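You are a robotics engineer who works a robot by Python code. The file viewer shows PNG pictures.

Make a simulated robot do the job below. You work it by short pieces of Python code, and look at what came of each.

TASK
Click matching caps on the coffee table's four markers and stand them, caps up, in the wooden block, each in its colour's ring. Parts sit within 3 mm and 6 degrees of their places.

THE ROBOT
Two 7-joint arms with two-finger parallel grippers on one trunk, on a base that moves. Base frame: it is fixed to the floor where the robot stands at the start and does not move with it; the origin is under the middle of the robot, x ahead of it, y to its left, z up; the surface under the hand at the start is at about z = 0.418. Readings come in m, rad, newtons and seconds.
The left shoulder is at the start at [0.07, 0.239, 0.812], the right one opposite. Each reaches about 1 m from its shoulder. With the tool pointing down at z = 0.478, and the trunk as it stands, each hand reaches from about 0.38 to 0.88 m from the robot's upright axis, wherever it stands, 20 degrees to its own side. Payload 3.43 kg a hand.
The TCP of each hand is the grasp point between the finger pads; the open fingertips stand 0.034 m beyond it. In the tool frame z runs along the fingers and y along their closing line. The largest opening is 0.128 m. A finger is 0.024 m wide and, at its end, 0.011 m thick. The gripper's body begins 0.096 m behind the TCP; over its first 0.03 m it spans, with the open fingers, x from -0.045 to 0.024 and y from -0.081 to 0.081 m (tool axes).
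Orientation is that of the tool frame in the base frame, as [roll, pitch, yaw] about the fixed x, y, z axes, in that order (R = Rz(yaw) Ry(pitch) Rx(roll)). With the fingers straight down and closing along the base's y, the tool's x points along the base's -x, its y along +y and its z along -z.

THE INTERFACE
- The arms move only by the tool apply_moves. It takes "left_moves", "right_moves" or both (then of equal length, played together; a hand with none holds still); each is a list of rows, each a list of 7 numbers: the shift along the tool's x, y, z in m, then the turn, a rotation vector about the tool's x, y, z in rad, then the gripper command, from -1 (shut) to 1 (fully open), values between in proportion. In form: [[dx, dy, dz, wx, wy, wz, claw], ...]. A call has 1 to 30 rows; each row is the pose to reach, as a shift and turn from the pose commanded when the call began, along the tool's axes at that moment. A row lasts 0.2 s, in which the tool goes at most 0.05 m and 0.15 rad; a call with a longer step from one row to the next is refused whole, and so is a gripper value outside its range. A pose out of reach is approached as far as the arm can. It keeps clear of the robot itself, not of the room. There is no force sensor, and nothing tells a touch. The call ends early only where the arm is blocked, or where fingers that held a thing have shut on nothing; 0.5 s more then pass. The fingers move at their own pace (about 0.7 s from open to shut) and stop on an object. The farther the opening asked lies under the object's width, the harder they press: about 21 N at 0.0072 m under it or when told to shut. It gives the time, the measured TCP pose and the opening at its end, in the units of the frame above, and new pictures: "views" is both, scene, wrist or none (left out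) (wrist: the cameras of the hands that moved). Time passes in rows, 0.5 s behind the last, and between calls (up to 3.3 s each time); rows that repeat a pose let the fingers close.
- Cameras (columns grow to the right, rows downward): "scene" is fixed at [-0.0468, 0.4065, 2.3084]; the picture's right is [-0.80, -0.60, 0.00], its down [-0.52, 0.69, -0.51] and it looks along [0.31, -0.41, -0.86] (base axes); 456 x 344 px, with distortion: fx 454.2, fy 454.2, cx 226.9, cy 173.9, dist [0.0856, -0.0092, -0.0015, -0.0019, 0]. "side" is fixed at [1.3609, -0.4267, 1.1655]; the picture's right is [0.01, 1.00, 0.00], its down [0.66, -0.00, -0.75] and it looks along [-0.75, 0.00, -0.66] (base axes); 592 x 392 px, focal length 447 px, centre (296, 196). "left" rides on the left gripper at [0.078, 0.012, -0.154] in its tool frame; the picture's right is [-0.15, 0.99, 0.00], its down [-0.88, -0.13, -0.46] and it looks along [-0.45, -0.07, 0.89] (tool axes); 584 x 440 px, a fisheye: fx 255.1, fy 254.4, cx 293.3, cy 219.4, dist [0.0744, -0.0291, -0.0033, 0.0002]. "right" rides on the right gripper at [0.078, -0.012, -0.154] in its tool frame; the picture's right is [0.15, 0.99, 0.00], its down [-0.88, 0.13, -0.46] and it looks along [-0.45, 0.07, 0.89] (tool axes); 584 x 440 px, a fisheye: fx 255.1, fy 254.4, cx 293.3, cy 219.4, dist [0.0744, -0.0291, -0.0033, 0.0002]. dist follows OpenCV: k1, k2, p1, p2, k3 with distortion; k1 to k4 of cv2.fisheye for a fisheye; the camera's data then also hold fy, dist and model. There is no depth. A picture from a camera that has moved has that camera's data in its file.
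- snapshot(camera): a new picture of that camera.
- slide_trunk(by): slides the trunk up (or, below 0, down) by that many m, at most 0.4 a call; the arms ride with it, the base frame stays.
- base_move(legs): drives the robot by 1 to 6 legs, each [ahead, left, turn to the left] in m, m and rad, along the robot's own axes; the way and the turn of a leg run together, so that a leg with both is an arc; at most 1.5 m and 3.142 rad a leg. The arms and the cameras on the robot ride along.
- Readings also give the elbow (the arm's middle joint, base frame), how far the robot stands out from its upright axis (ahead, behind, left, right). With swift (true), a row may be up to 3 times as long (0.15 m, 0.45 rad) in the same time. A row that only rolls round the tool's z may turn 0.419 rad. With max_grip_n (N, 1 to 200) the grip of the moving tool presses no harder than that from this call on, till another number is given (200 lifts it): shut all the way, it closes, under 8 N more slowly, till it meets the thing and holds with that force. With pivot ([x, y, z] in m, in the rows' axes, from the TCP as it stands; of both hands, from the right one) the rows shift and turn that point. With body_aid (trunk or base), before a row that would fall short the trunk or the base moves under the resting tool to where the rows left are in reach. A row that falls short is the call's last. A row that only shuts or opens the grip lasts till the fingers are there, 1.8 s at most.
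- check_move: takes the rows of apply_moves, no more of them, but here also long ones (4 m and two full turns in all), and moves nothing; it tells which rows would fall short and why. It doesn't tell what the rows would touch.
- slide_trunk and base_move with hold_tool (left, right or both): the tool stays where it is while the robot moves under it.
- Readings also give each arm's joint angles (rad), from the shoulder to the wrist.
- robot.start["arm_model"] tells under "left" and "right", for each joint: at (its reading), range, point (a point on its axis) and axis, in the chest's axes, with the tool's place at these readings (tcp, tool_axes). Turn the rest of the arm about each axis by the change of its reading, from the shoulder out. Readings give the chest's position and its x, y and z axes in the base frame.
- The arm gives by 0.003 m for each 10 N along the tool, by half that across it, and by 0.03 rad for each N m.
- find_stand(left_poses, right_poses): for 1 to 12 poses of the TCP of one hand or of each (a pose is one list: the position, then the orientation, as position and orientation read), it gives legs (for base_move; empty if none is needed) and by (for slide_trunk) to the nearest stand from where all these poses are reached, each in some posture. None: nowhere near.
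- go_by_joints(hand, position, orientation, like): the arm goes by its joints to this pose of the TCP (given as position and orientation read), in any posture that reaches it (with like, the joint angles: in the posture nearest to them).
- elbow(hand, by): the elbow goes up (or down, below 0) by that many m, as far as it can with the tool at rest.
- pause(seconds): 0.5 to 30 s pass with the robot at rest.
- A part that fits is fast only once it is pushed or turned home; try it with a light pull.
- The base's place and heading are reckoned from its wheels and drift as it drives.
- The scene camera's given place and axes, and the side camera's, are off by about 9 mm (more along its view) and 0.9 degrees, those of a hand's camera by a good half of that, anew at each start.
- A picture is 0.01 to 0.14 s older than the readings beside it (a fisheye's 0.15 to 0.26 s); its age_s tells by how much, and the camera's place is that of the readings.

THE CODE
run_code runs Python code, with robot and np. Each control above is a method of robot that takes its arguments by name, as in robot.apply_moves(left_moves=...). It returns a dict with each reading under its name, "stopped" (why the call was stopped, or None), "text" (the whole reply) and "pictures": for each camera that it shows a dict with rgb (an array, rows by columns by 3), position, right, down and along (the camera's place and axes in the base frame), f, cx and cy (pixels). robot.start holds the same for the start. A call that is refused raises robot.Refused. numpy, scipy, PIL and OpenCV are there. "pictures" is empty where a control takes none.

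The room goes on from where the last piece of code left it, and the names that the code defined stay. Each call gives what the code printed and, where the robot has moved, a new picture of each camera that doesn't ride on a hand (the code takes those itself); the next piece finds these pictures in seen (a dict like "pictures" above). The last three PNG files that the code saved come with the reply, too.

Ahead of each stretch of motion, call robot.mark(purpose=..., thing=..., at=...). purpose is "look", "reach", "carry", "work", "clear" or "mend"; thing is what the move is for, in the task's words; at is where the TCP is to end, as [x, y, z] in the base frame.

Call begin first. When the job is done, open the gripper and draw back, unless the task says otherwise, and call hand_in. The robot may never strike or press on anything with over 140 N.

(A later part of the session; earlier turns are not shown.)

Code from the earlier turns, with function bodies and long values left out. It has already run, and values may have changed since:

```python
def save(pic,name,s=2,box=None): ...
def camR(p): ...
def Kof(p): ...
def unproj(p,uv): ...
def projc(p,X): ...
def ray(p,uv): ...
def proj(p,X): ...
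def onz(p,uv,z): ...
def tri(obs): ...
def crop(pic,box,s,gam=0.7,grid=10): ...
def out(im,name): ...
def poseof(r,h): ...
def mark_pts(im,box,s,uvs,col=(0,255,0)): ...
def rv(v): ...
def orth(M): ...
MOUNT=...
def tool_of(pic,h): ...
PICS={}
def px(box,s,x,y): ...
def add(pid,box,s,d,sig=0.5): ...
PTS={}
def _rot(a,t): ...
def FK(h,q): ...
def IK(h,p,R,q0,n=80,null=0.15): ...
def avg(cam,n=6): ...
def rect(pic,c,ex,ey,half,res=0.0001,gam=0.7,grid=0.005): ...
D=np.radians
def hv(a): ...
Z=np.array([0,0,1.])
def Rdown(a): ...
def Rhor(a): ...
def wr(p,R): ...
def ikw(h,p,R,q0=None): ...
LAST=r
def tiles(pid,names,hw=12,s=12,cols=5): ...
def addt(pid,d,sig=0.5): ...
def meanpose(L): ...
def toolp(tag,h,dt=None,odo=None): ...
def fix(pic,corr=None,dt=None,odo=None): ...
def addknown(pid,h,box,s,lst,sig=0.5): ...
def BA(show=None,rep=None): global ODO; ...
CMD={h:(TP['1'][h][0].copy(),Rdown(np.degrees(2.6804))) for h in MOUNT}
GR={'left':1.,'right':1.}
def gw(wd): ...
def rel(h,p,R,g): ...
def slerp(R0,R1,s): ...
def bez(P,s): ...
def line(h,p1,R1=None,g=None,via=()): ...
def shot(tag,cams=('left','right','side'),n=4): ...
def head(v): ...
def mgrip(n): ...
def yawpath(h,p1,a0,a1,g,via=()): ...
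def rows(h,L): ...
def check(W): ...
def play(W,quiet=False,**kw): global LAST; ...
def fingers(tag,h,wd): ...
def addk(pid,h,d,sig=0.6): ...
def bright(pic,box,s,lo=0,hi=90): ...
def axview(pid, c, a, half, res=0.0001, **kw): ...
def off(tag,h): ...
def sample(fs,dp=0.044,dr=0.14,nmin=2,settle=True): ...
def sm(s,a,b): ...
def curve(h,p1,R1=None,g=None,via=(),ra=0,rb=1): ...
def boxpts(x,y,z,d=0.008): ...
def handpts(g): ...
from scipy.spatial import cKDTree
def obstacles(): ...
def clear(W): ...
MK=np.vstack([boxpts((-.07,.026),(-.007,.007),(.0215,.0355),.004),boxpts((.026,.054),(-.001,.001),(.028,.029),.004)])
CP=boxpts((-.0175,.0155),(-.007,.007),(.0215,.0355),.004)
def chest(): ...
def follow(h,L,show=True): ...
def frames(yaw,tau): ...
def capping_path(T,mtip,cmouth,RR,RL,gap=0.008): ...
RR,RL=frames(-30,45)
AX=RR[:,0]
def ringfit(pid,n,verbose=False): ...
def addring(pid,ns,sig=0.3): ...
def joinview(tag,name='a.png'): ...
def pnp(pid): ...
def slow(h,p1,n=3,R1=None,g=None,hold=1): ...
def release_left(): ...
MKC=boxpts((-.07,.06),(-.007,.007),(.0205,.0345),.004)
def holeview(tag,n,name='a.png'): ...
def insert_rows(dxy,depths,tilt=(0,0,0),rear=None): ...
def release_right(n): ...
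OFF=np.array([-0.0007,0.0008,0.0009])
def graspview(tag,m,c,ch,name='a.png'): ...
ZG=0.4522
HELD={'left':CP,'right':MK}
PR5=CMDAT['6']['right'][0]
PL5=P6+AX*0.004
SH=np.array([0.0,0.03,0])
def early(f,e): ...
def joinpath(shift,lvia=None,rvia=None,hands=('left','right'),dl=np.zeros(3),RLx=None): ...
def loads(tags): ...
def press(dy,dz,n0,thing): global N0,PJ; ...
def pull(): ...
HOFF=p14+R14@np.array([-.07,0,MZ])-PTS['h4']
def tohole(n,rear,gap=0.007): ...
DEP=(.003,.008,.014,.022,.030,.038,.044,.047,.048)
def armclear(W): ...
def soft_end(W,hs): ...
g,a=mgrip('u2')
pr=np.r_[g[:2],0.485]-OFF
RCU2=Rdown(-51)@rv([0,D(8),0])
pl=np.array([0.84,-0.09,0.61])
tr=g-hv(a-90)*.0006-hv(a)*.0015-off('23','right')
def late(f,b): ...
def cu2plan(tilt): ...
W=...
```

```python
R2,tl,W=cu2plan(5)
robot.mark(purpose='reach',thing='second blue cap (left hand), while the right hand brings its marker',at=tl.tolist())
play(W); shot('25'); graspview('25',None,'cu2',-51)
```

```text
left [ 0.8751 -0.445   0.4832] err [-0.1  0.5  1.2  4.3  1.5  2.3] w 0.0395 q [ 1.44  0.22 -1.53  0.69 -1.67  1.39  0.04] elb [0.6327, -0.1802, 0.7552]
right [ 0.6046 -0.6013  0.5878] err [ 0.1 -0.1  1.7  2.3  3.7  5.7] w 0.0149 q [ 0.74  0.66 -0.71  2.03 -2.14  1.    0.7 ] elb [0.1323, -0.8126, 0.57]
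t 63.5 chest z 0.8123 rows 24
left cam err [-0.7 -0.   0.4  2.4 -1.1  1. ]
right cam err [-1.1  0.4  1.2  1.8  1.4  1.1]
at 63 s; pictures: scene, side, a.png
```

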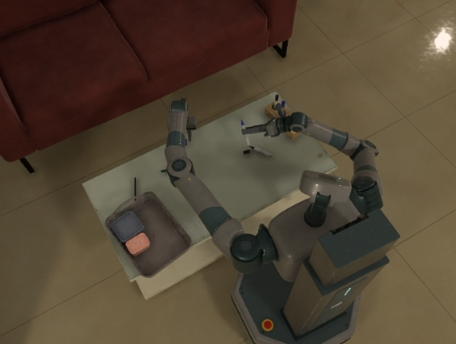

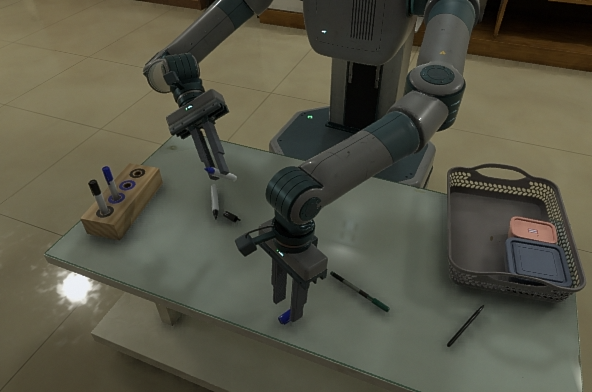

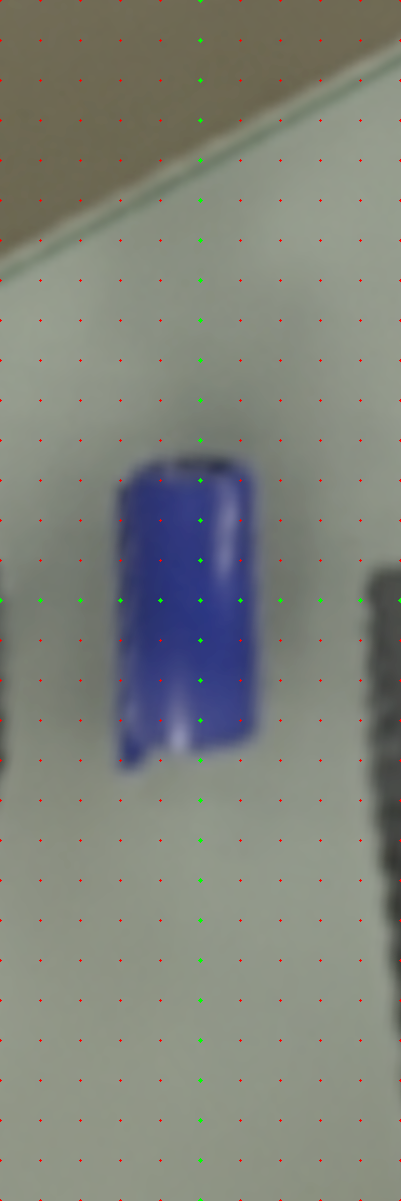

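```python
play({'left':slow('left',tl+hv(39)*.0008+Z*.0004,3,g=gw(.034),hold=0)},quiet=True)
play({'left':[(*CMD['left'],-1.)]}); shot('26'); HELD['left']=(CP-[0,0,.0285])@rv([0,D(-5),0]).T+[0,0,.0285]
out(crop(PICS['left26'],(235,120,355,300),6),'b.png')
RL2=RL@rv([0,D(5),0]); cc=np.array([0.001,0,0.0285])
W=joinpath(SH,hands=('left',),dl=-RL[:,2]*0.001+RL@cc-RL2@cc+RR[:,2]*.001,RLx=RL2); clear(W)
if 0.0145<LAST['left_grip_width']<0.019 and check(W):
    robot.mark(purpose='carry',thing='blue cap to the tip of the second blue marker',at=W['left'][-1][0].tolist())
    play(W); shot('27'); joinview('27')
```

```text
left [ 0.8757 -0.4439  0.4532] err [-0.2  1.1 -0.2 -1.  -1.6  1.2] w 0.0179 q [ 1.4   0.22 -1.53  0.66 -1.68  1.35  0.02] elb [0.6273, -0.1835, 0.7397]
right [ 0.6053 -0.6007  0.5877] err [0.8 0.5 1.6 2.3 3.7 5.7] w 0.0149 q [ 0.74  0.66 -0.71  2.03 -2.15  1.    0.7 ] elb [0.1364, -0.8104, 0.5688]
t 65.2 chest z 0.8123 rows 1
left cam err [-1.6  2.5  1.4 -2.5 -4.4  0.1]
right cam err [-0.3  2.4  1.3  1.5  1.7  2. ]
left-table [ 23  64 102 135 159 176 190 200 208 212 203 193 191 190]
hands [193 187 180 176 173 147 121  97  76  55  26  10   7   6]
every row is in reach
left [ 0.6691 -0.5932  0.6409] err [-0.5  1.   1.6  1.4  0.5  1.8] w 0.0179 q [ 1.2   0.51 -1.23  1.81 -2.2   0.72  0.97] elb [0.6346, -0.0518, 0.6819]
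right [ 0.6054 -0.6006  0.5878] err [0.9 0.6 1.7 2.3 3.7 5.7] w 0.0149 q [ 0.74  0.66 -0.71  2.03 -2.15  1.    0.7 ] elb [0.1383, -0.8098, 0.5704]
t 68.4 chest z 0.8114 rows 14
left cam err [-0.9  0.5  1.8 -3.  -0.4  3.5]
right cam err [-0.2  2.6  1.5  1.3  1.6  2. ]
right picture right in right-tool axes [-0.      0.9968 -0.0803]
left picture right in right-tool axes [ 0.      0.068  -0.9977]
at 68 s; pictures: scene, side, b.png, a.png
```

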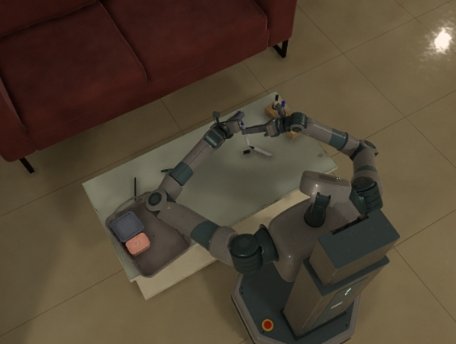

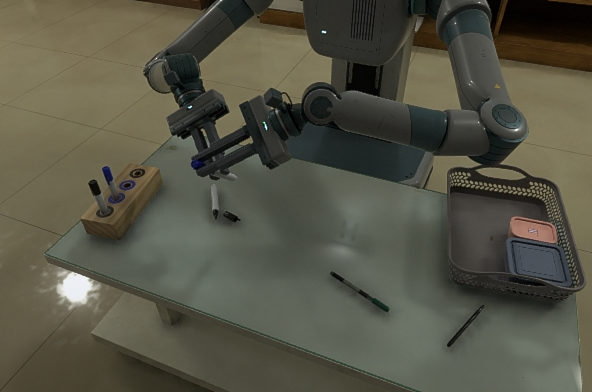

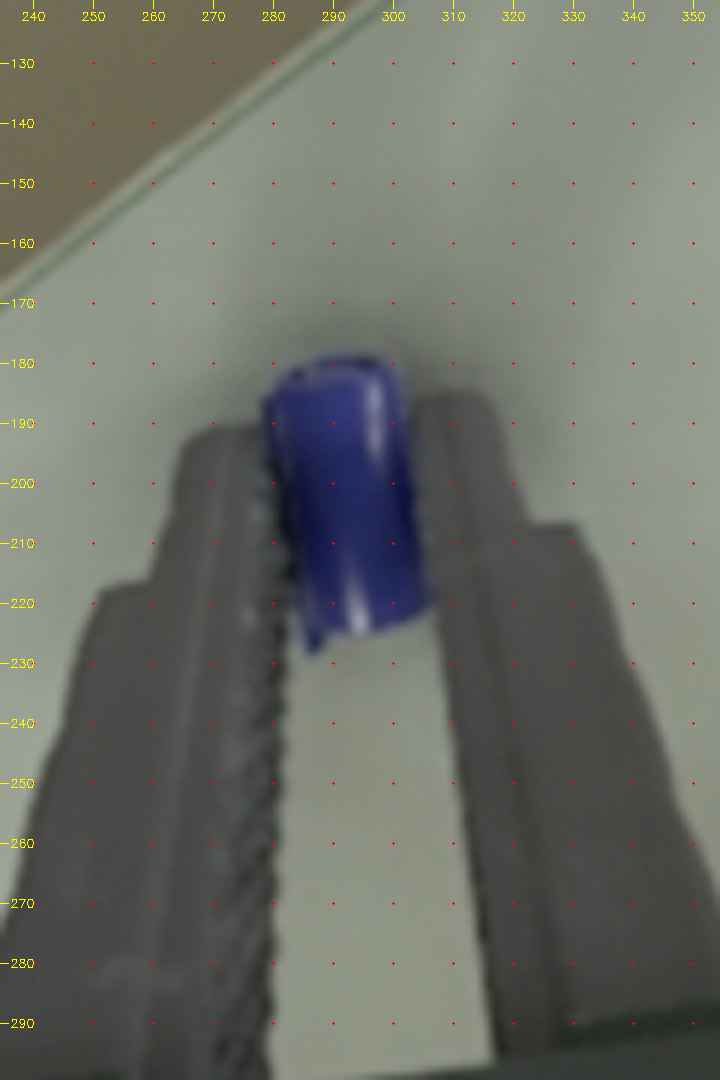

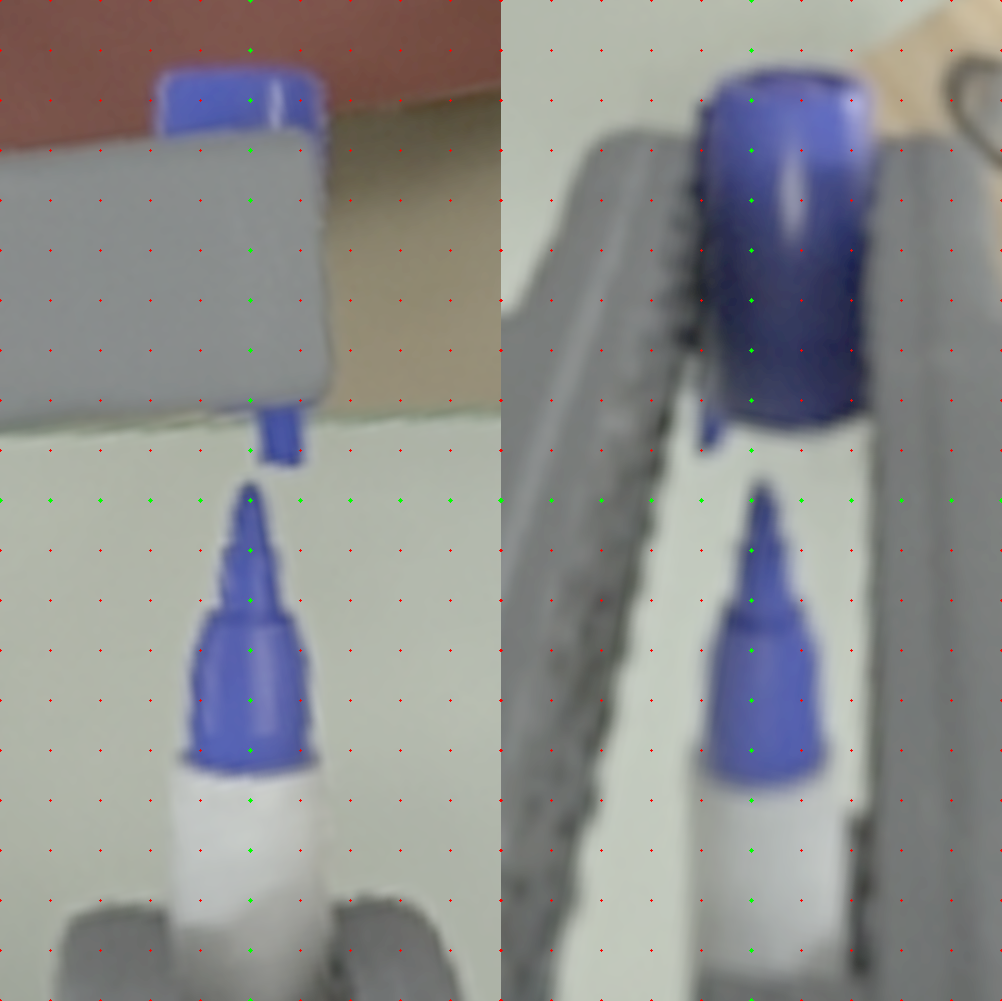

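```python
robot.mark(purpose='work',thing='click the blue cap on the second blue marker',at=(CMD['left'][0]-AX*0.035).tolist())
play({'left':slow('left',CMD['left'][0]+RR@np.array([-0.005,0.0012,0.0034]),n=2)})
shot('28'); joinview('28')
```

```text
left [ 0.6678 -0.5909  0.6342] err [-1.5  1.4  0.7  1.4  0.5  1.8] w 0.0179 q [ 1.19  0.51 -1.23  1.81 -2.21  0.71  0.97] elb [0.6357, -0.049, 0.6771]
right [ 0.6054 -0.6006  0.5877] err [0.9 0.6 1.6 2.3 3.7 5.7] w 0.0149 q [ 0.74  0.66 -0.71  2.03 -2.15  1.    0.7 ] elb [0.1383, -0.8098, 0.5704]
t 69.1 chest z 0.8114 rows 3
left cam err [-2.   1.3  1.2 -2.9 -0.9  2.6]
right cam err [-0.2  2.5  1.4  1.4  1.8  2. ]
right picture right in right-tool axes [-0.      0.9968 -0.0803]
left picture right in right-tool axes [ 0.      0.0514 -0.9987]
at 69 s; pictures: scene, side, a.png
```

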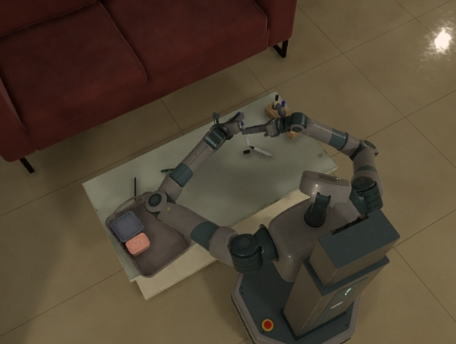

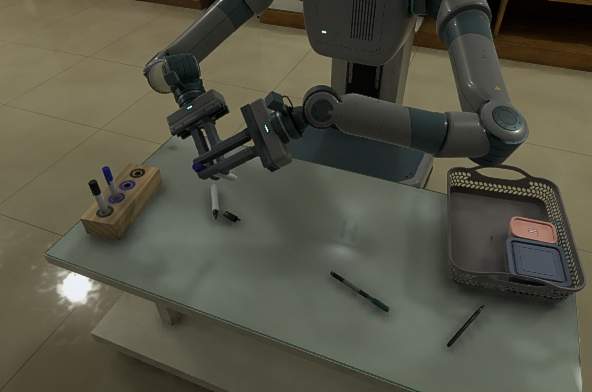

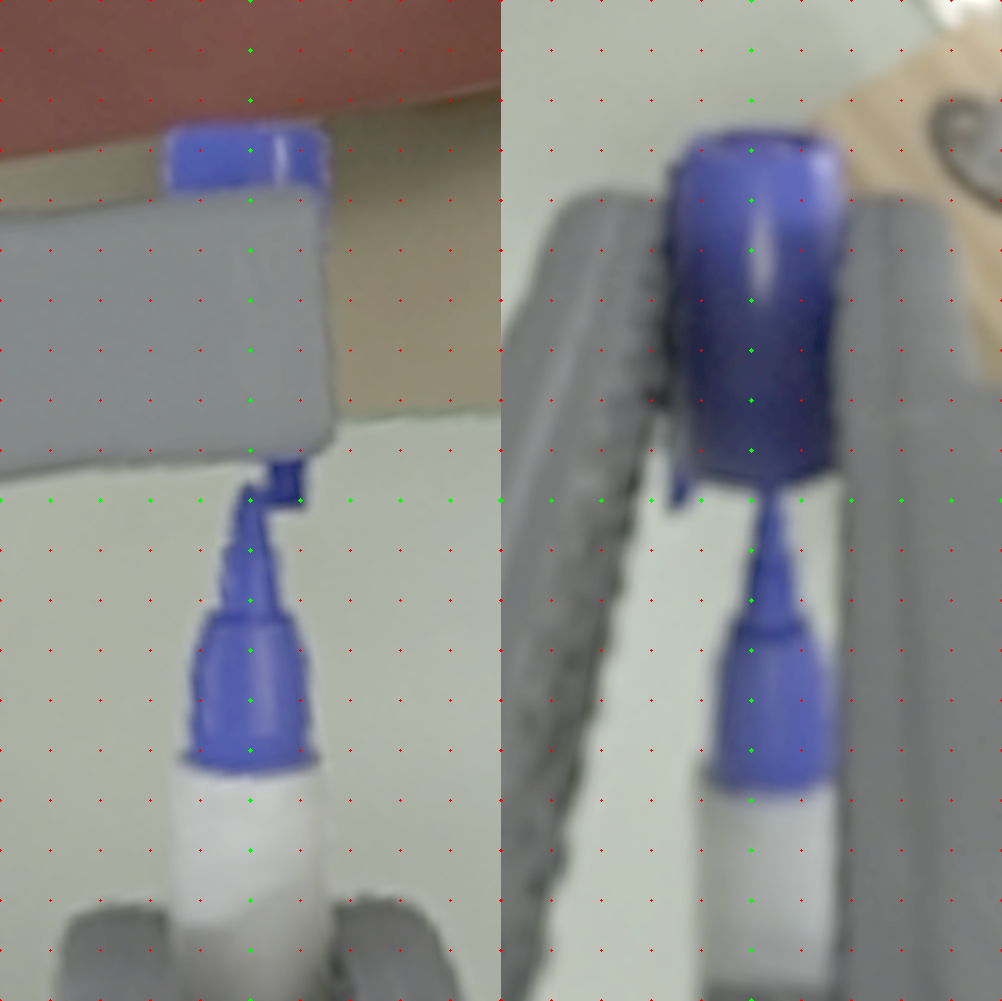

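```python
def press(dy,dz,n0,thing):
    global PJ,N0
    N0=n0; PJ=CMD['left'][0]+RR@np.array([0,dy,dz]); R=CMD['left'][1]
    robot.mark(purpose='work',thing=thing,at=(PJ-AX*n0).tolist())
    play({'left':[(PJ-AX*d,R,-1.) for d in(*np.linspace(.003,n0-.004,6),n0-.001,n0+.002,n0+.005,n0+.0067,n0+.0067)]})
press(.0003,-.0007,.0297,'click the blue cap on the second blue marker'); shot('29'); joinview('29','a.png')
pull(); shot('30'); joinview('30','b.png'); loads(['28','29','30'])
```

```text
left [ 0.6481 -0.5798  0.6115] err [ 1.6  0.1  3.6 -6.1 -1.6  8. ] w 0.0179 q [ 1.12  0.52 -1.21  1.88 -2.32  0.73  1.02] elb [0.6257, -0.0383, 0.6516]
right [ 0.6028 -0.5998  0.5849] err [-1.7  1.4 -1.2  1.1 10.2  7.5] w 0.0149 q [ 0.74  0.66 -0.72  2.03 -2.14  1.    0.69] elb [0.1353, -0.8139, 0.5685]
t 71.3 chest z 0.8114 rows 11
left cam err [ 0.6 -0.3  3.5 -7.5 -1.   8.9]
right cam err [-1.8  1.8 -0.6  0.5  7.9  5.2]
right picture right in right-tool axes [ 0.      0.9968 -0.0803]
left picture right in right-tool axes [-0.      0.0544 -0.9985]
left [ 0.6505 -0.582   0.6151] err [-1.5  1.1  0.7  0.6  2.   0.3] w 0.0179 q [ 1.14  0.53 -1.23  1.87 -2.29  0.72  1.02] elb [0.6298, -0.0385, 0.6601]
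right [ 0.605  -0.6002  0.5872] err [0.5 1.  1.1 3.4 4.3 1.4] w 0.0149 q [ 0.74  0.65 -0.71  2.03 -2.15  1.    0.7 ] elb [0.1356, -0.8108, 0.5688]
t 72.2 chest z 0.8121 rows 4
left cam err [-3.2  1.2  1.5 -3.   1.6  1.1]
right cam err [-0.6  1.   2.2  4.8  2.3 -0.3]
right picture right in right-tool axes [ 0.      0.9968 -0.0803]
left picture right in right-tool axes [ 0.      0.0528 -0.9986]
28 give mm [-0.9, 0.7] tilt [1.8, -4.2]
29 give mm [3.2, -2.3] tilt [10.0, -10.9]
30 give mm [-1.1, 0.8] tilt [0.7, -2.8]
at 72 s; pictures: scene, side, a.png, b.png
```

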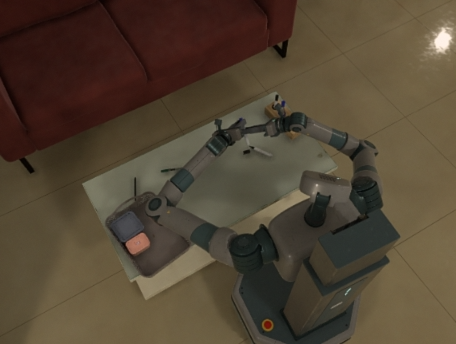

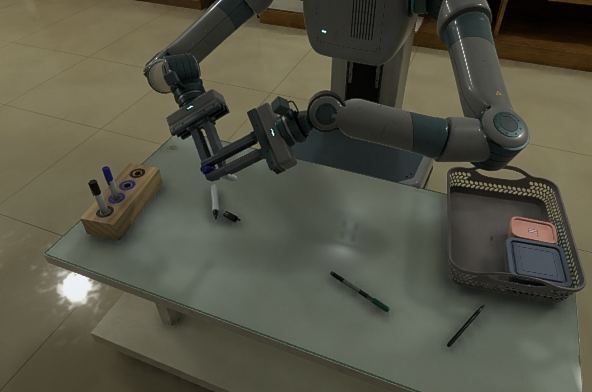

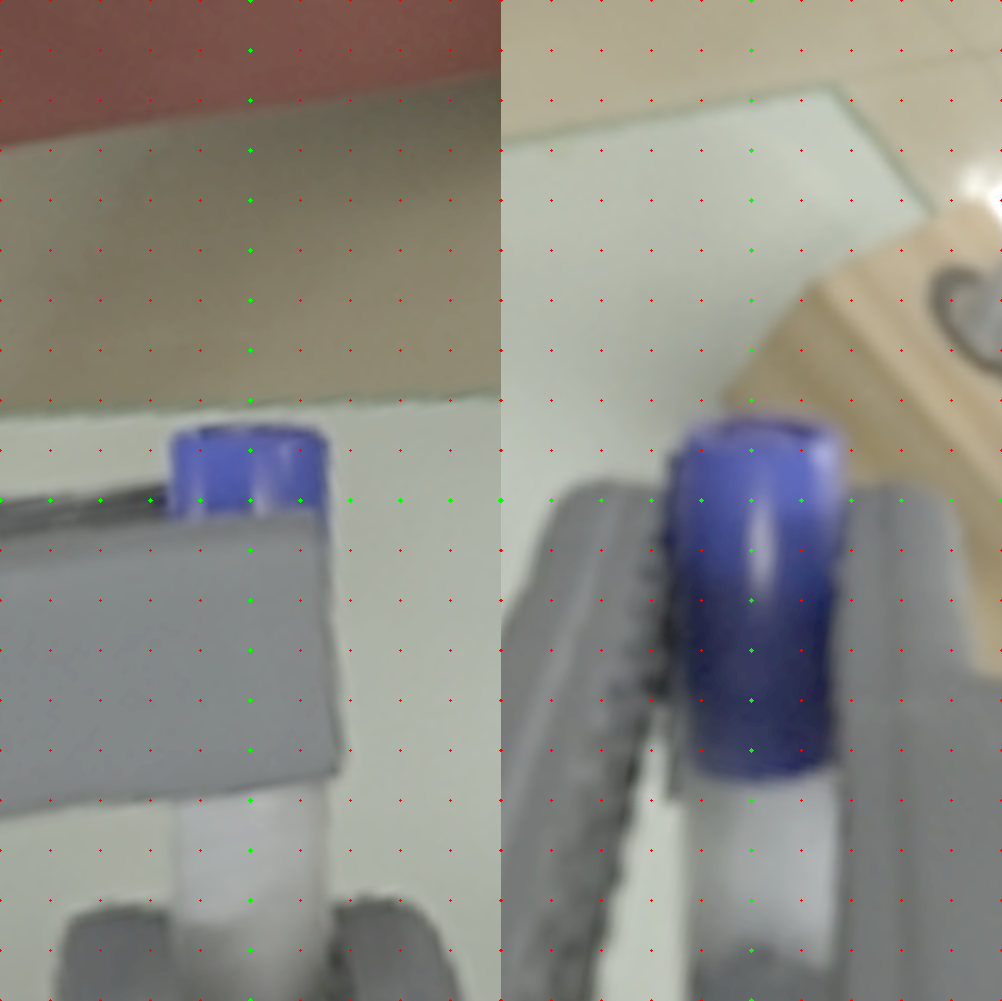

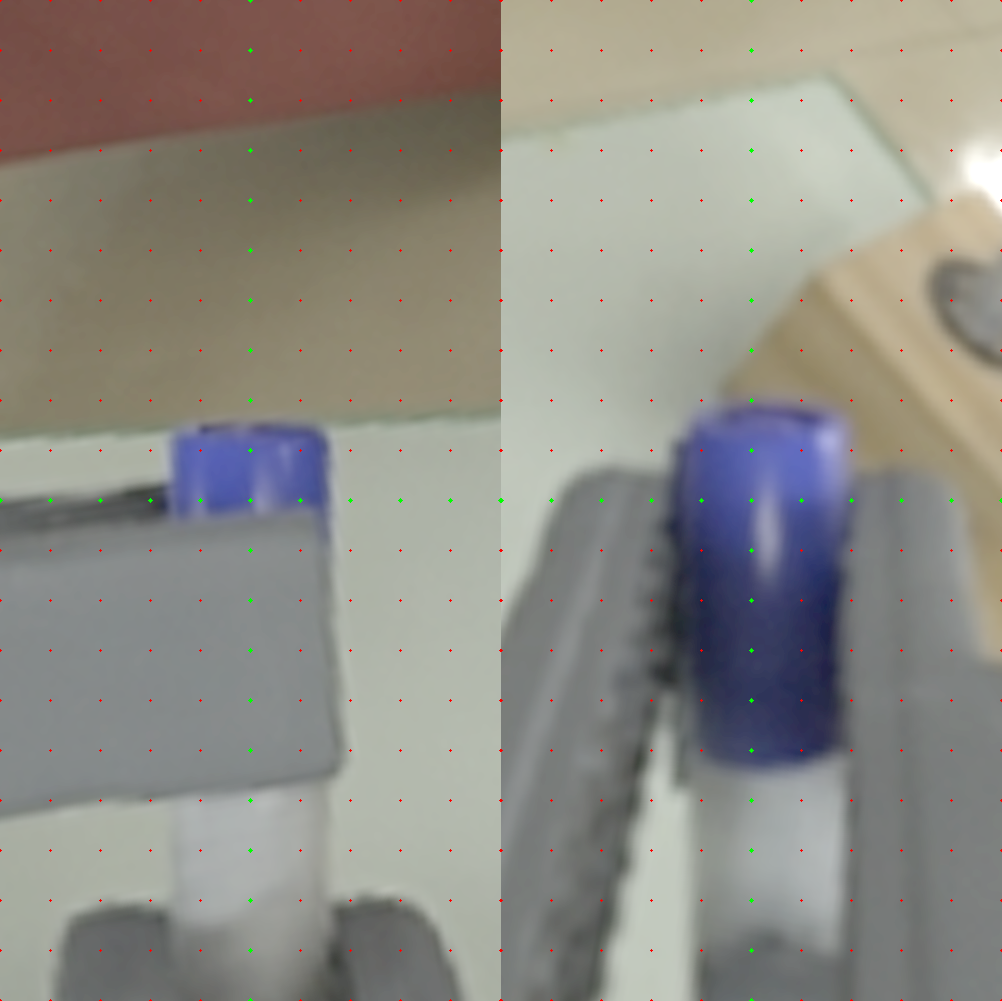

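```python
release_left(); HELD['right']=MKC
HOFF[:2]+=(0.0003,-0.0003)
REAR=np.array([-.0693,0,0.0268]); W=tohole('h2',REAR); clear(W); follow('right',W['right'])
if check(W):
    robot.mark(purpose='carry',thing='second blue marker to the near blue ring of the block',at=(W['right'][-1][0]-Z*.047).tolist())
    play(W); shot('31'); holeview('31','h2')
```

```text
left [ 0.651  -0.5456  0.6433] err [-1.2  1.   2.2  0.6  2.   0.3] w 0.05 q [ 1.16  0.61 -1.2   1.96 -2.23  0.75  1.01] elb [0.6326, -0.001, 0.6759]
right [ 0.6059 -0.6017  0.5866] err [ 1.4 -0.5  0.5  2.9  3.4  3.4] w 0.0149 q [ 0.74  0.66 -0.71  2.03 -2.15  1.    0.7 ] elb [0.1311, -0.8126, 0.568]
t 73.9 chest z 0.8121 rows 5
right-table [100  98  96  94  93  90  86  73  58  57  55]
right-block [134 113 104  98  69  47  37  23   9   8   6]
right-h3 [126  97  79  75  66  44  29  19  21  21  21]
hands [ 38  65  94 123 153 182 214 250 258 258 258]
right [ 0.44  0.74 -0.21  1.27 -0.85  1.12 -1.48] 0.0 elbow [ 0.0377 -0.8051  0.5367] min|j6| 0.59
every row is in reach
left [ 0.6508 -0.5459  0.643 ] err [-1.4  0.7  1.9  2.2  2.3  2.8] w 0.05 q [ 1.16  0.61 -1.2   1.96 -2.22  0.74  1.01] elb [0.6326, -0.001, 0.6759]
right [ 0.515  -0.8541  0.5414] err [ 0.8  0.4 -0.1  6.1 -0.2  4.7] w 0.0149 q [ 0.44  0.72 -0.17  1.29 -0.89  1.14 -1.46] elb [0.04, -0.8008, 0.5312]
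t 76.5 chest z 0.8121 rows 11
left cam err [-0.2  0.5  1.3 -1.3  1.2  3.5]
right cam err [ 0.1  1.6  0.7  8.3 -2.5  2.6]
right picture right [ 0.5132 -0.8583  0.    ]
left picture right [-0.9479  0.3187  0.    ]
side picture right [-0.4426  0.8967  0.    ]
at 77 s; pictures: scene, side, a.png
```

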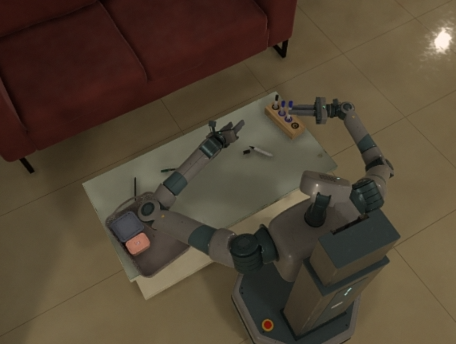

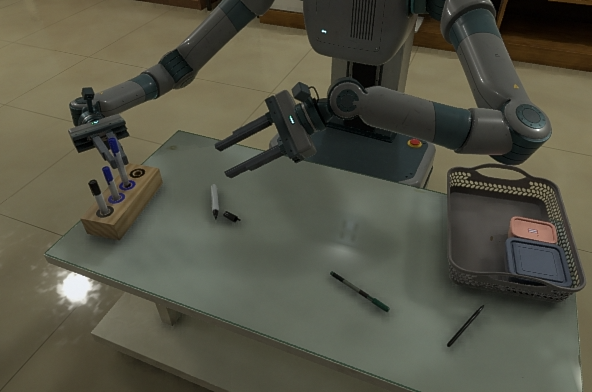

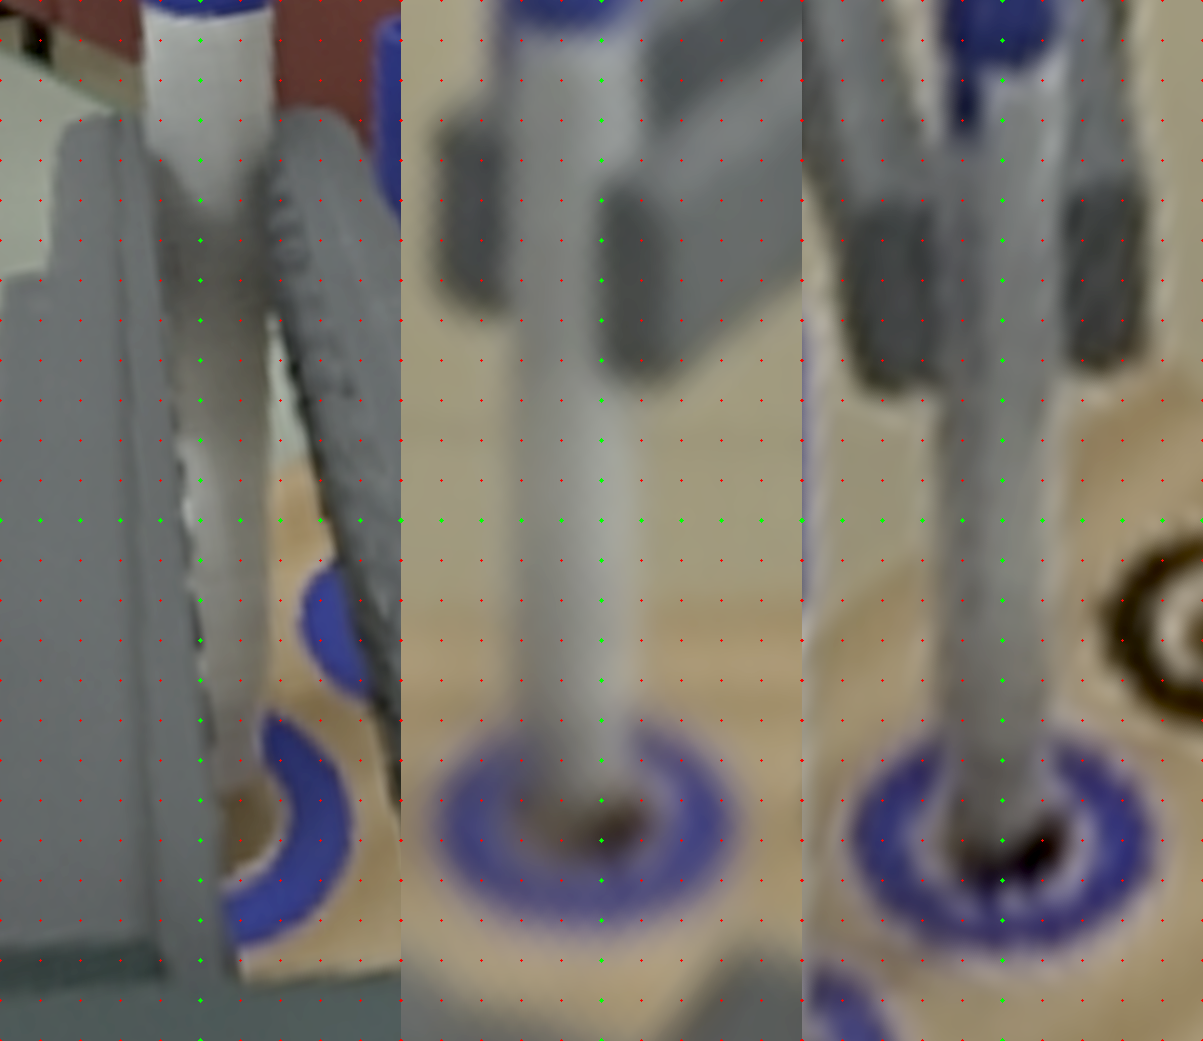

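```python
play({'right':insert_rows((-0.0005,-0.0003),DEP[:-2]+(.0465,.0473),rear=REAR)}); shot('32'); holeview('32','h2')
```

```text
left [ 0.6508 -0.5459  0.6431] err [-1.4  0.7  2.   1.4  0.5  2.8] w 0.05 q [ 1.16  0.61 -1.2   1.96 -2.22  0.74  1.01] elb [0.6326, -0.001, 0.6759]
right [ 0.5123 -0.8541  0.4955] err [-1.4  0.7  1.3  6.8 -1.1  2.7] w 0.0149 q [ 0.42  0.68 -0.17  1.18 -0.89  1.19 -1.56] elb [0.0477, -0.7887, 0.5166]
t 78.5 chest z 0.8122 rows 9
left cam err [-0.2  0.4  1.5 -1.5  1.1  3.6]
right cam err [-0.2  1.9  2.4  9.  -1.   1.7]
right picture right [ 0.5083 -0.8612  0.    ]
left picture right [-0.948   0.3184  0.    ]
side picture right [-0.4426  0.8967  0.    ]
at 79 s; pictures: scene, side, a.png
```

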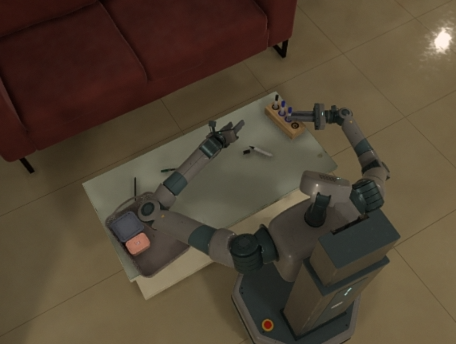

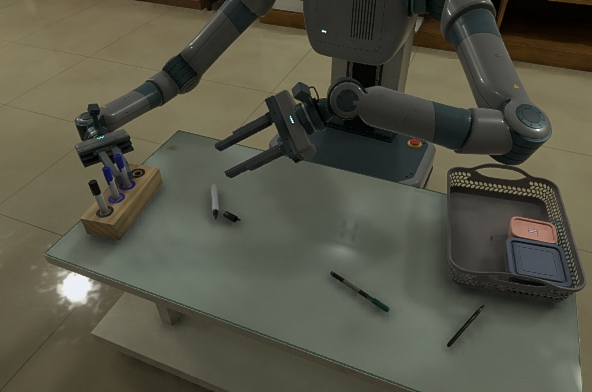

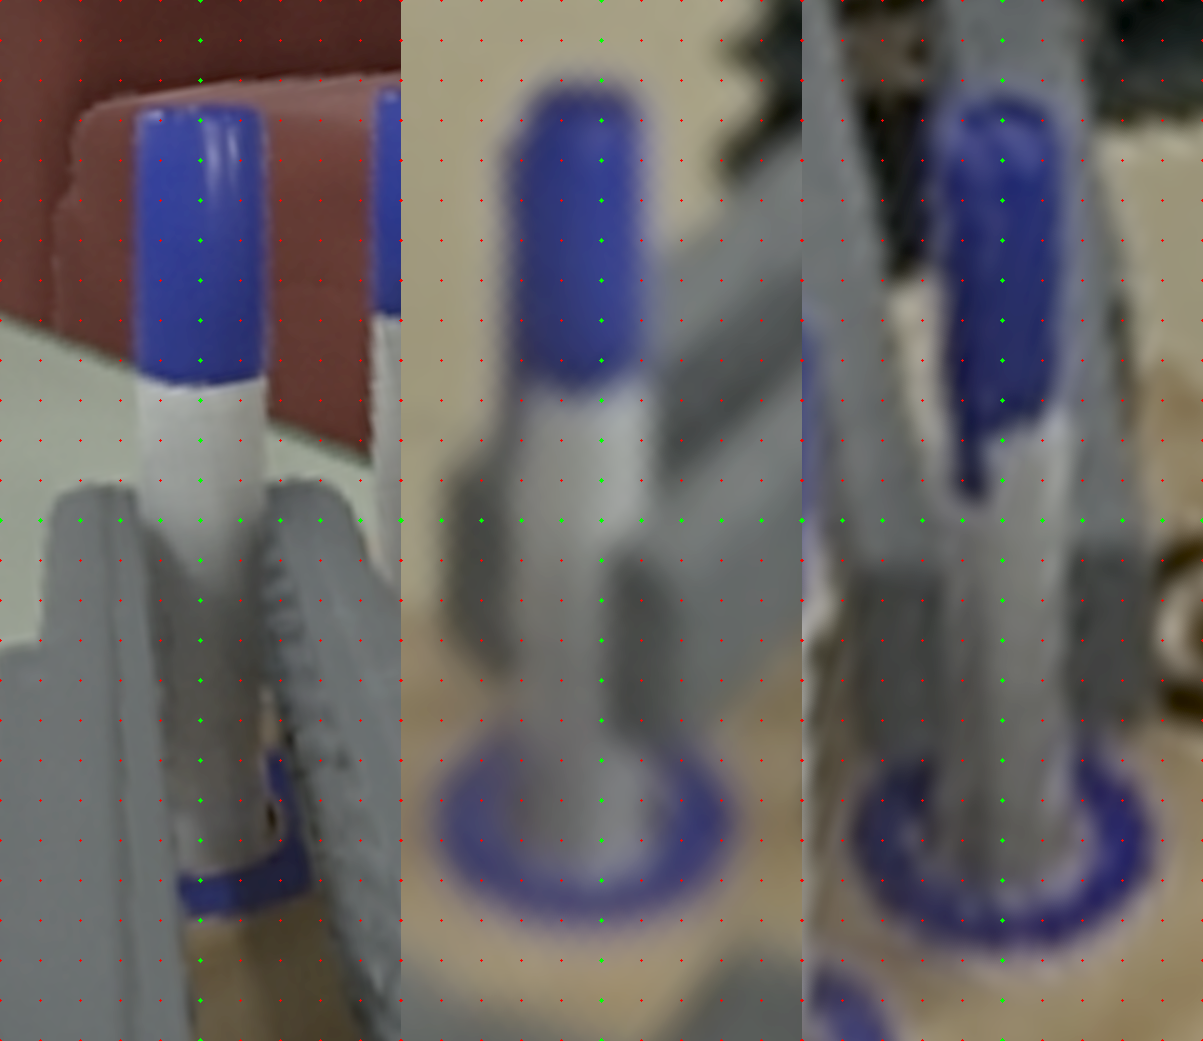

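```python
release_right('h2')
CH=-126.5
pl=np.r_[PTS['ck1'][:2],0.485]-hv(CH)*.001+hv(CH-90)*.001-OFF
W=soft_end(sample({'left':curve('left',pl,Rdown(CH),gw(.034),via=[pl+Z*.13],ra=0,rb=.88)}),['left'])
clear(W); armclear(W)
if check(W):
    robot.mark(purpose='reach',thing='second black cap',at=[float(pl[0]),float(pl[1]),0.453])
    play(W); shot('33'); out(axview('left33',PTS['ck1'],hv(CH),(0.045,0.05),0.000125)[0],'a.png')
```

```text
left [ 0.651  -0.5459  0.6428] err [-1.2  0.7  1.7  2.2  2.3  2.8] w 0.05 q [ 1.16  0.61 -1.2   1.96 -2.22  0.74  1.01] elb [0.6326, -0.001, 0.6759]
right [ 0.4727 -0.8829  0.5459] err [-0.   0.6  1.7  2.   9.1  2.5] w 0.0338 q [ 0.38  0.79 -0.12  1.28 -0.84  1.2  -1.47] elb [0.009, -0.8089, 0.5445]
t 80.3 chest z 0.8121 rows 5
left-table [181 173 167 161 156 150 144 137 130 123 114 103  87  52  35  31  30]
left [ 1.5   0.04 -1.74  1.24 -1.58  1.39 -0.54] 0.0 elbow [ 0.6045 -0.2521  0.7781] min|j6| 0.75
arms [359 359 359 359 359 359 359 359 359 359 359 337 309 276 267 265 265]
every row is in reach
left [ 0.6007 -0.5839  0.4818] err [-2.9  0.6  1.7  5.6 -0.9  1.8] w 0.0337 q [ 1.5   0.05 -1.71  1.27 -1.6   1.41 -0.52] elb [0.6097, -0.2496, 0.7738]
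right [ 0.4727 -0.8831  0.5459] err [-0.   0.4  1.7  3.2  6.1  3.5] w 0.0338 q [ 0.38  0.79 -0.12  1.28 -0.84  1.2  -1.47] elb [0.009, -0.8126, 0.5418]
t 83.9 chest z 0.8118 rows 17
left cam err [-1.3  1.   1.1  3.3  2.8  1.2]
right cam err [0.3 0.7 2.7 3.6 5.1 3.3]
at 84 s; pictures: scene, side, a.png
```

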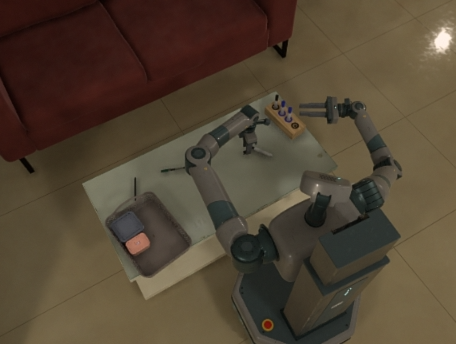

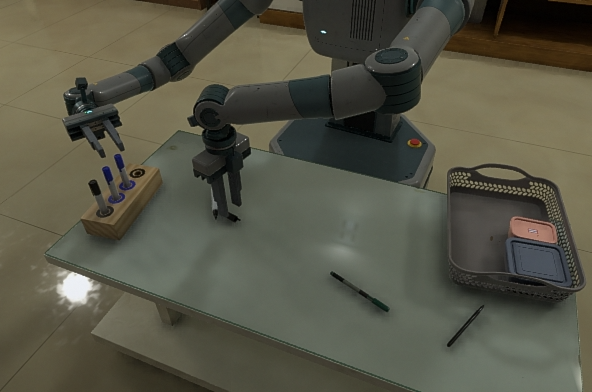

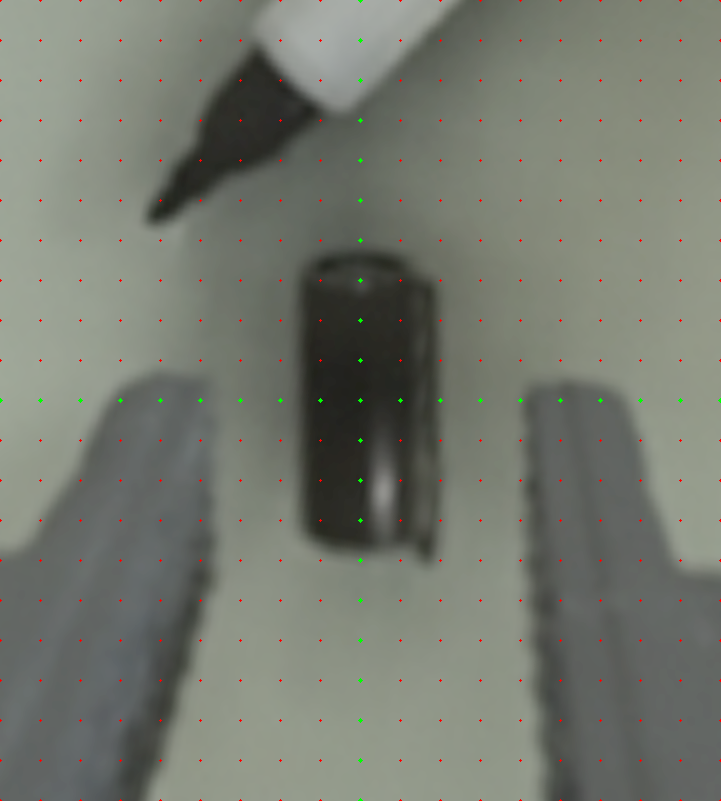

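```python
tl=PTS['ck1']+hv(CH-90)*.0012-hv(CH)*.0003-off('33','left'); tl[2]=ZG+.0003
play({'left':slow('left',tl,3,hold=0)},quiet=True)
play({'left':[(*CMD['left'],-1.)]}); shot('34'); HELD['left']=CP
out(crop(PICS['left34'],(235,120,355,300),6),'a.png')
g,a=mgrip('k2'); pr=np.r_[g[:2],0.485]-OFF; pw=PL5+SH-RL[:,2]*.11
W=soft_end(sample({'left':early(curve('left',pw,RL,via=[CMD['left'][0]+Z*.14],ra=.05,rb=1),1.),
   'right':curve('right',pr,Rdown(a),gw(.04),via=[CMD['right'][0]+np.array([-.06,.02,.13]),pr+np.array([-.01,0,.14])],ra=.03,rb=.92)}),['right'])
clear(W); armclear(W); check(W); print(len(W['left']))
```

```text
left [ 0.6036 -0.584   0.4537] err [-0.9  1.   1.2  6.8  0.7  1.9] w 0.0176 q [ 1.46  0.04 -1.73  1.24 -1.62  1.38 -0.53] elb [0.6032, -0.2495, 0.7576]
right [ 0.4727 -0.8831  0.5458] err [-0.   0.4  1.6  1.7  7.6  4.5] w 0.0338 q [ 0.38  0.79 -0.12  1.28 -0.84  1.2  -1.47] elb [0.009, -0.8126, 0.5418]
t 85.4 chest z 0.8118 rows 1
left cam err [-1.8  0.4  1.8  4.2  3.8  2.2]
right cam err [0.4 0.7 2.6 3.8 5.1 3.3]
left-table [ 22  56  76  91 105 118 131 143 156 170 184 197 208 219 229 239 245 245 245 245]
right-table [101 131 149 164 173 175 175 173 171 167 161 154 145 134 118  90  52  35  31  30]
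right-h2 [ 38  36  34  34  35  35  36  39  46  56  68  81  93 109 125 128 126 124 124 123]
hands [180 194 207 220 235 226 211 197 185 174 168 163 160 141  94  53  42  47  48  49]
left [ 1.35  0.72 -1.26  1.97 -1.91  0.76  0.9 ] 0.0 elbow [0.6451 0.0334 0.7465] min|j6| 0.75
right [ 1.34  0.51 -1.47  1.64 -1.78  1.57  0.49] 0.0 elbow [ 0.2739 -0.8088  0.7243] min|j6| 0.85
arms [253 269 286 301 315 326 335 343 348 350 321 288 253 214 168 112  78  72  71  70]
every row is in reach
20
at 85 s; pictures: scene, side, a.png
```

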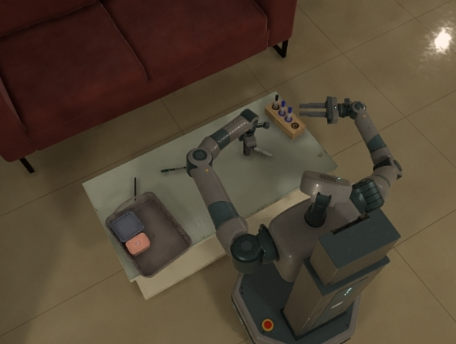

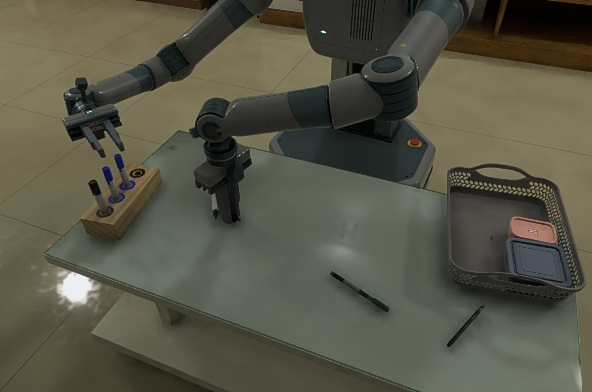

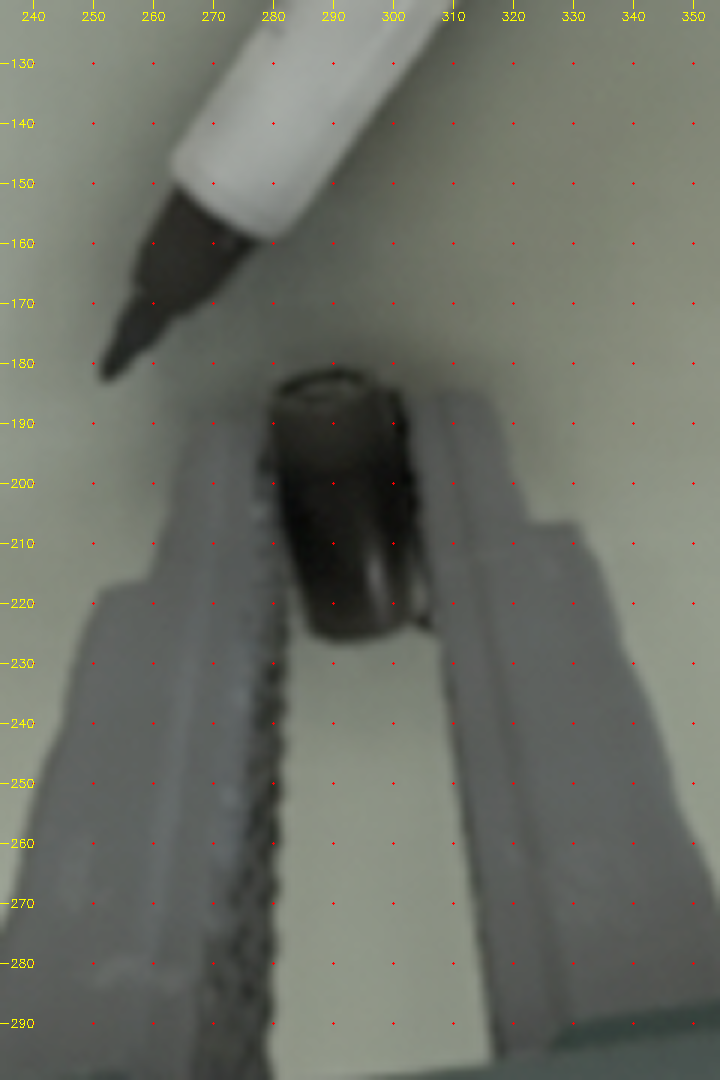

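```python
pw=PL5+SH-RL[:,2]*.125+AX*.015
W=soft_end(sample({'left':early(curve('left',pw,RL,via=[CMD['left'][0]+Z*.14],ra=.05,rb=1),1.),
   'right':curve('right',pr,Rdown(a),gw(.04),via=[CMD['right'][0]+np.array([-.06,.02,.13]),pr+np.array([-.01,0,.14])],ra=.03,rb=.92)}),['right'])
clear(W)
if check(W):
    robot.mark(purpose='reach',thing='second black marker (right hand), while the left hand lifts its cap',at=[float(pr[0]),float(pr[1]),0.453])
    play(W); shot('35'); graspview('35','k2',None,0)
```

```text
left-table [ 22  57  77  93 108 122 135 149 163 178 193 208 220 233 245 257 263 263 263 263]
right-table [101 131 149 164 173 175 175 173 171 167 161 154 145 134 118  90  52  35  31  30]
right-h2 [ 38  36  34  34  35  35  36  39  46  56  68  81  93 108 125 128 126 124 124 123]
hands [180 194 208 222 238 227 213 200 189 180 175 172 170 140  95  62  55  62  63  64]
every row is in reach
left [ 0.669  -0.4929  0.7158] err [-0.6  0.8  1.5  4.4 -2.1 -3.6] w 0.0175 q [ 1.4   0.74 -1.26  1.97 -1.84  0.77  0.86] elb [0.6437, 0.041, 0.7649]
right [ 0.5584 -0.6265  0.4818] err [-1.3  1.6  1.7  4.7 -0.2 -1. ] w 0.0397 q [ 1.21  0.49 -1.28  1.66 -1.88  1.7   0.46] elb [0.2696, -0.801, 0.6827]
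t 90.4 chest z 0.812 rows 20
left cam err [-1.   0.5  1.6  3.8 -3.4 -2.7]
right cam err [-1.   2.1  0.8  5.  -1.2 -0.5]
at 90 s; pictures: scene, side, a.png
```

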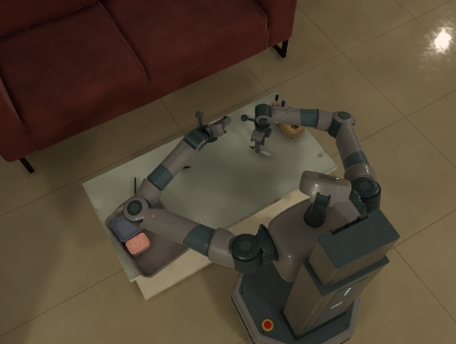

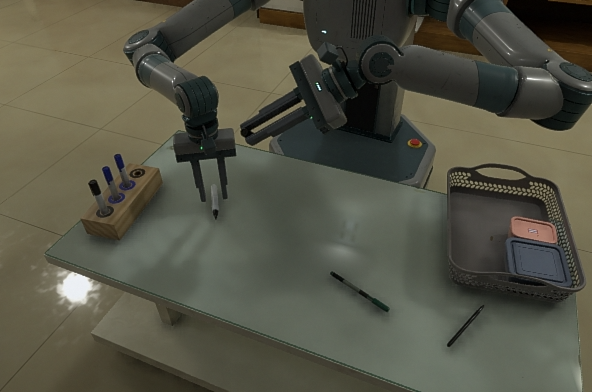

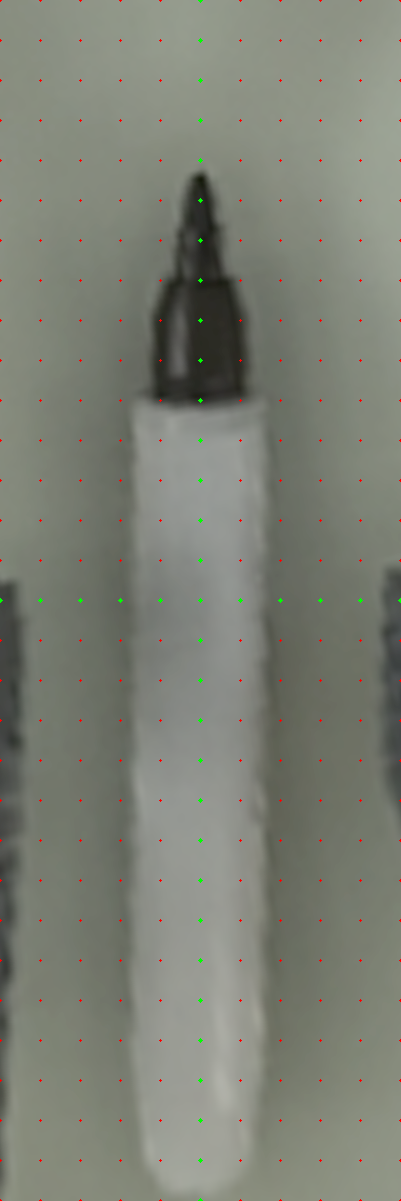

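```python
tr=g-hv(a)*.0008-off('35','right'); tr[2]=ZG
play({'right':slow('right',tr,3,g=gw(.034),hold=0)},quiet=True)
play({'right':[(*CMD['right'],-1.)]}); shot('36'); HELD['right']=MK
out(np.hstack([crop(PICS['left36'],(235,120,355,300),6),crop(PICS['right36'],(235,120,355,300),6)]),'a.png')
dl=-RL[:,2]*0.001+RR[:,2]*0.0; plj=PL5+SH+dl; prj=PR5+SH
W=sample({'right':early(curve('right',prj,RR,via=[CMD['right'][0]+Z*.09,prj-AX*.02],ra=.0,rb=.9),.85),'left':late(curve('left',plj+AX*.003,RL,via=[plj+AX*.04]),.15)})
for h in W:
    p,R,g_=W[h][-1]; d=AX*(h=='left'); W[h][-1]=(p-d*.002,R,g_); W[h].append((p-d*.003,R,g_))
clear(W); armclear(W); check(W)
```

```text
left [ 0.6681 -0.4929  0.7174] err [-1.5  0.8  3.1  4.4 -2.1 -3.6] w 0.0175 q [ 1.4   0.74 -1.26  1.97 -1.84  0.77  0.87] elb [0.6437, 0.041, 0.7649]
right [ 0.5578 -0.6283  0.4525] err [-1.6  1.   0.3  4.4  1.8 -1. ] w 0.0148 q [ 1.18  0.49 -1.3   1.64 -1.91  1.67  0.45] elb [0.2652, -0.7958, 0.6694]
t 91.9 chest z 0.812 rows 1
left cam err [-1.5  0.5  1.4  3.7 -3.6 -2.6]
right cam err [-1.2  0.6  2.3  4.  -0.9 -1.5]
right-table [19 41 50 56 62 67 72 79 88 99 99 99 99]
hands [ 69  71  81  84  96 110 109  88  62  24  10   7   6]
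left [ 1.3   0.5  -1.31  1.74 -2.02  0.7   0.88] 0.0 elbow [ 0.6467 -0.057   0.7131] min|j6| 0.7
right [ 0.93  0.78 -1.02  2.02 -2.16  0.79  0.86] 0.0 elbow [ 0.1309 -0.8497  0.6342] min|j6| 0.78
arms [ 83 109 132 150 167 181 192 201 206 179 171 170 170]
every row is in reach
at 92 s; pictures: scene, side, a.png
```

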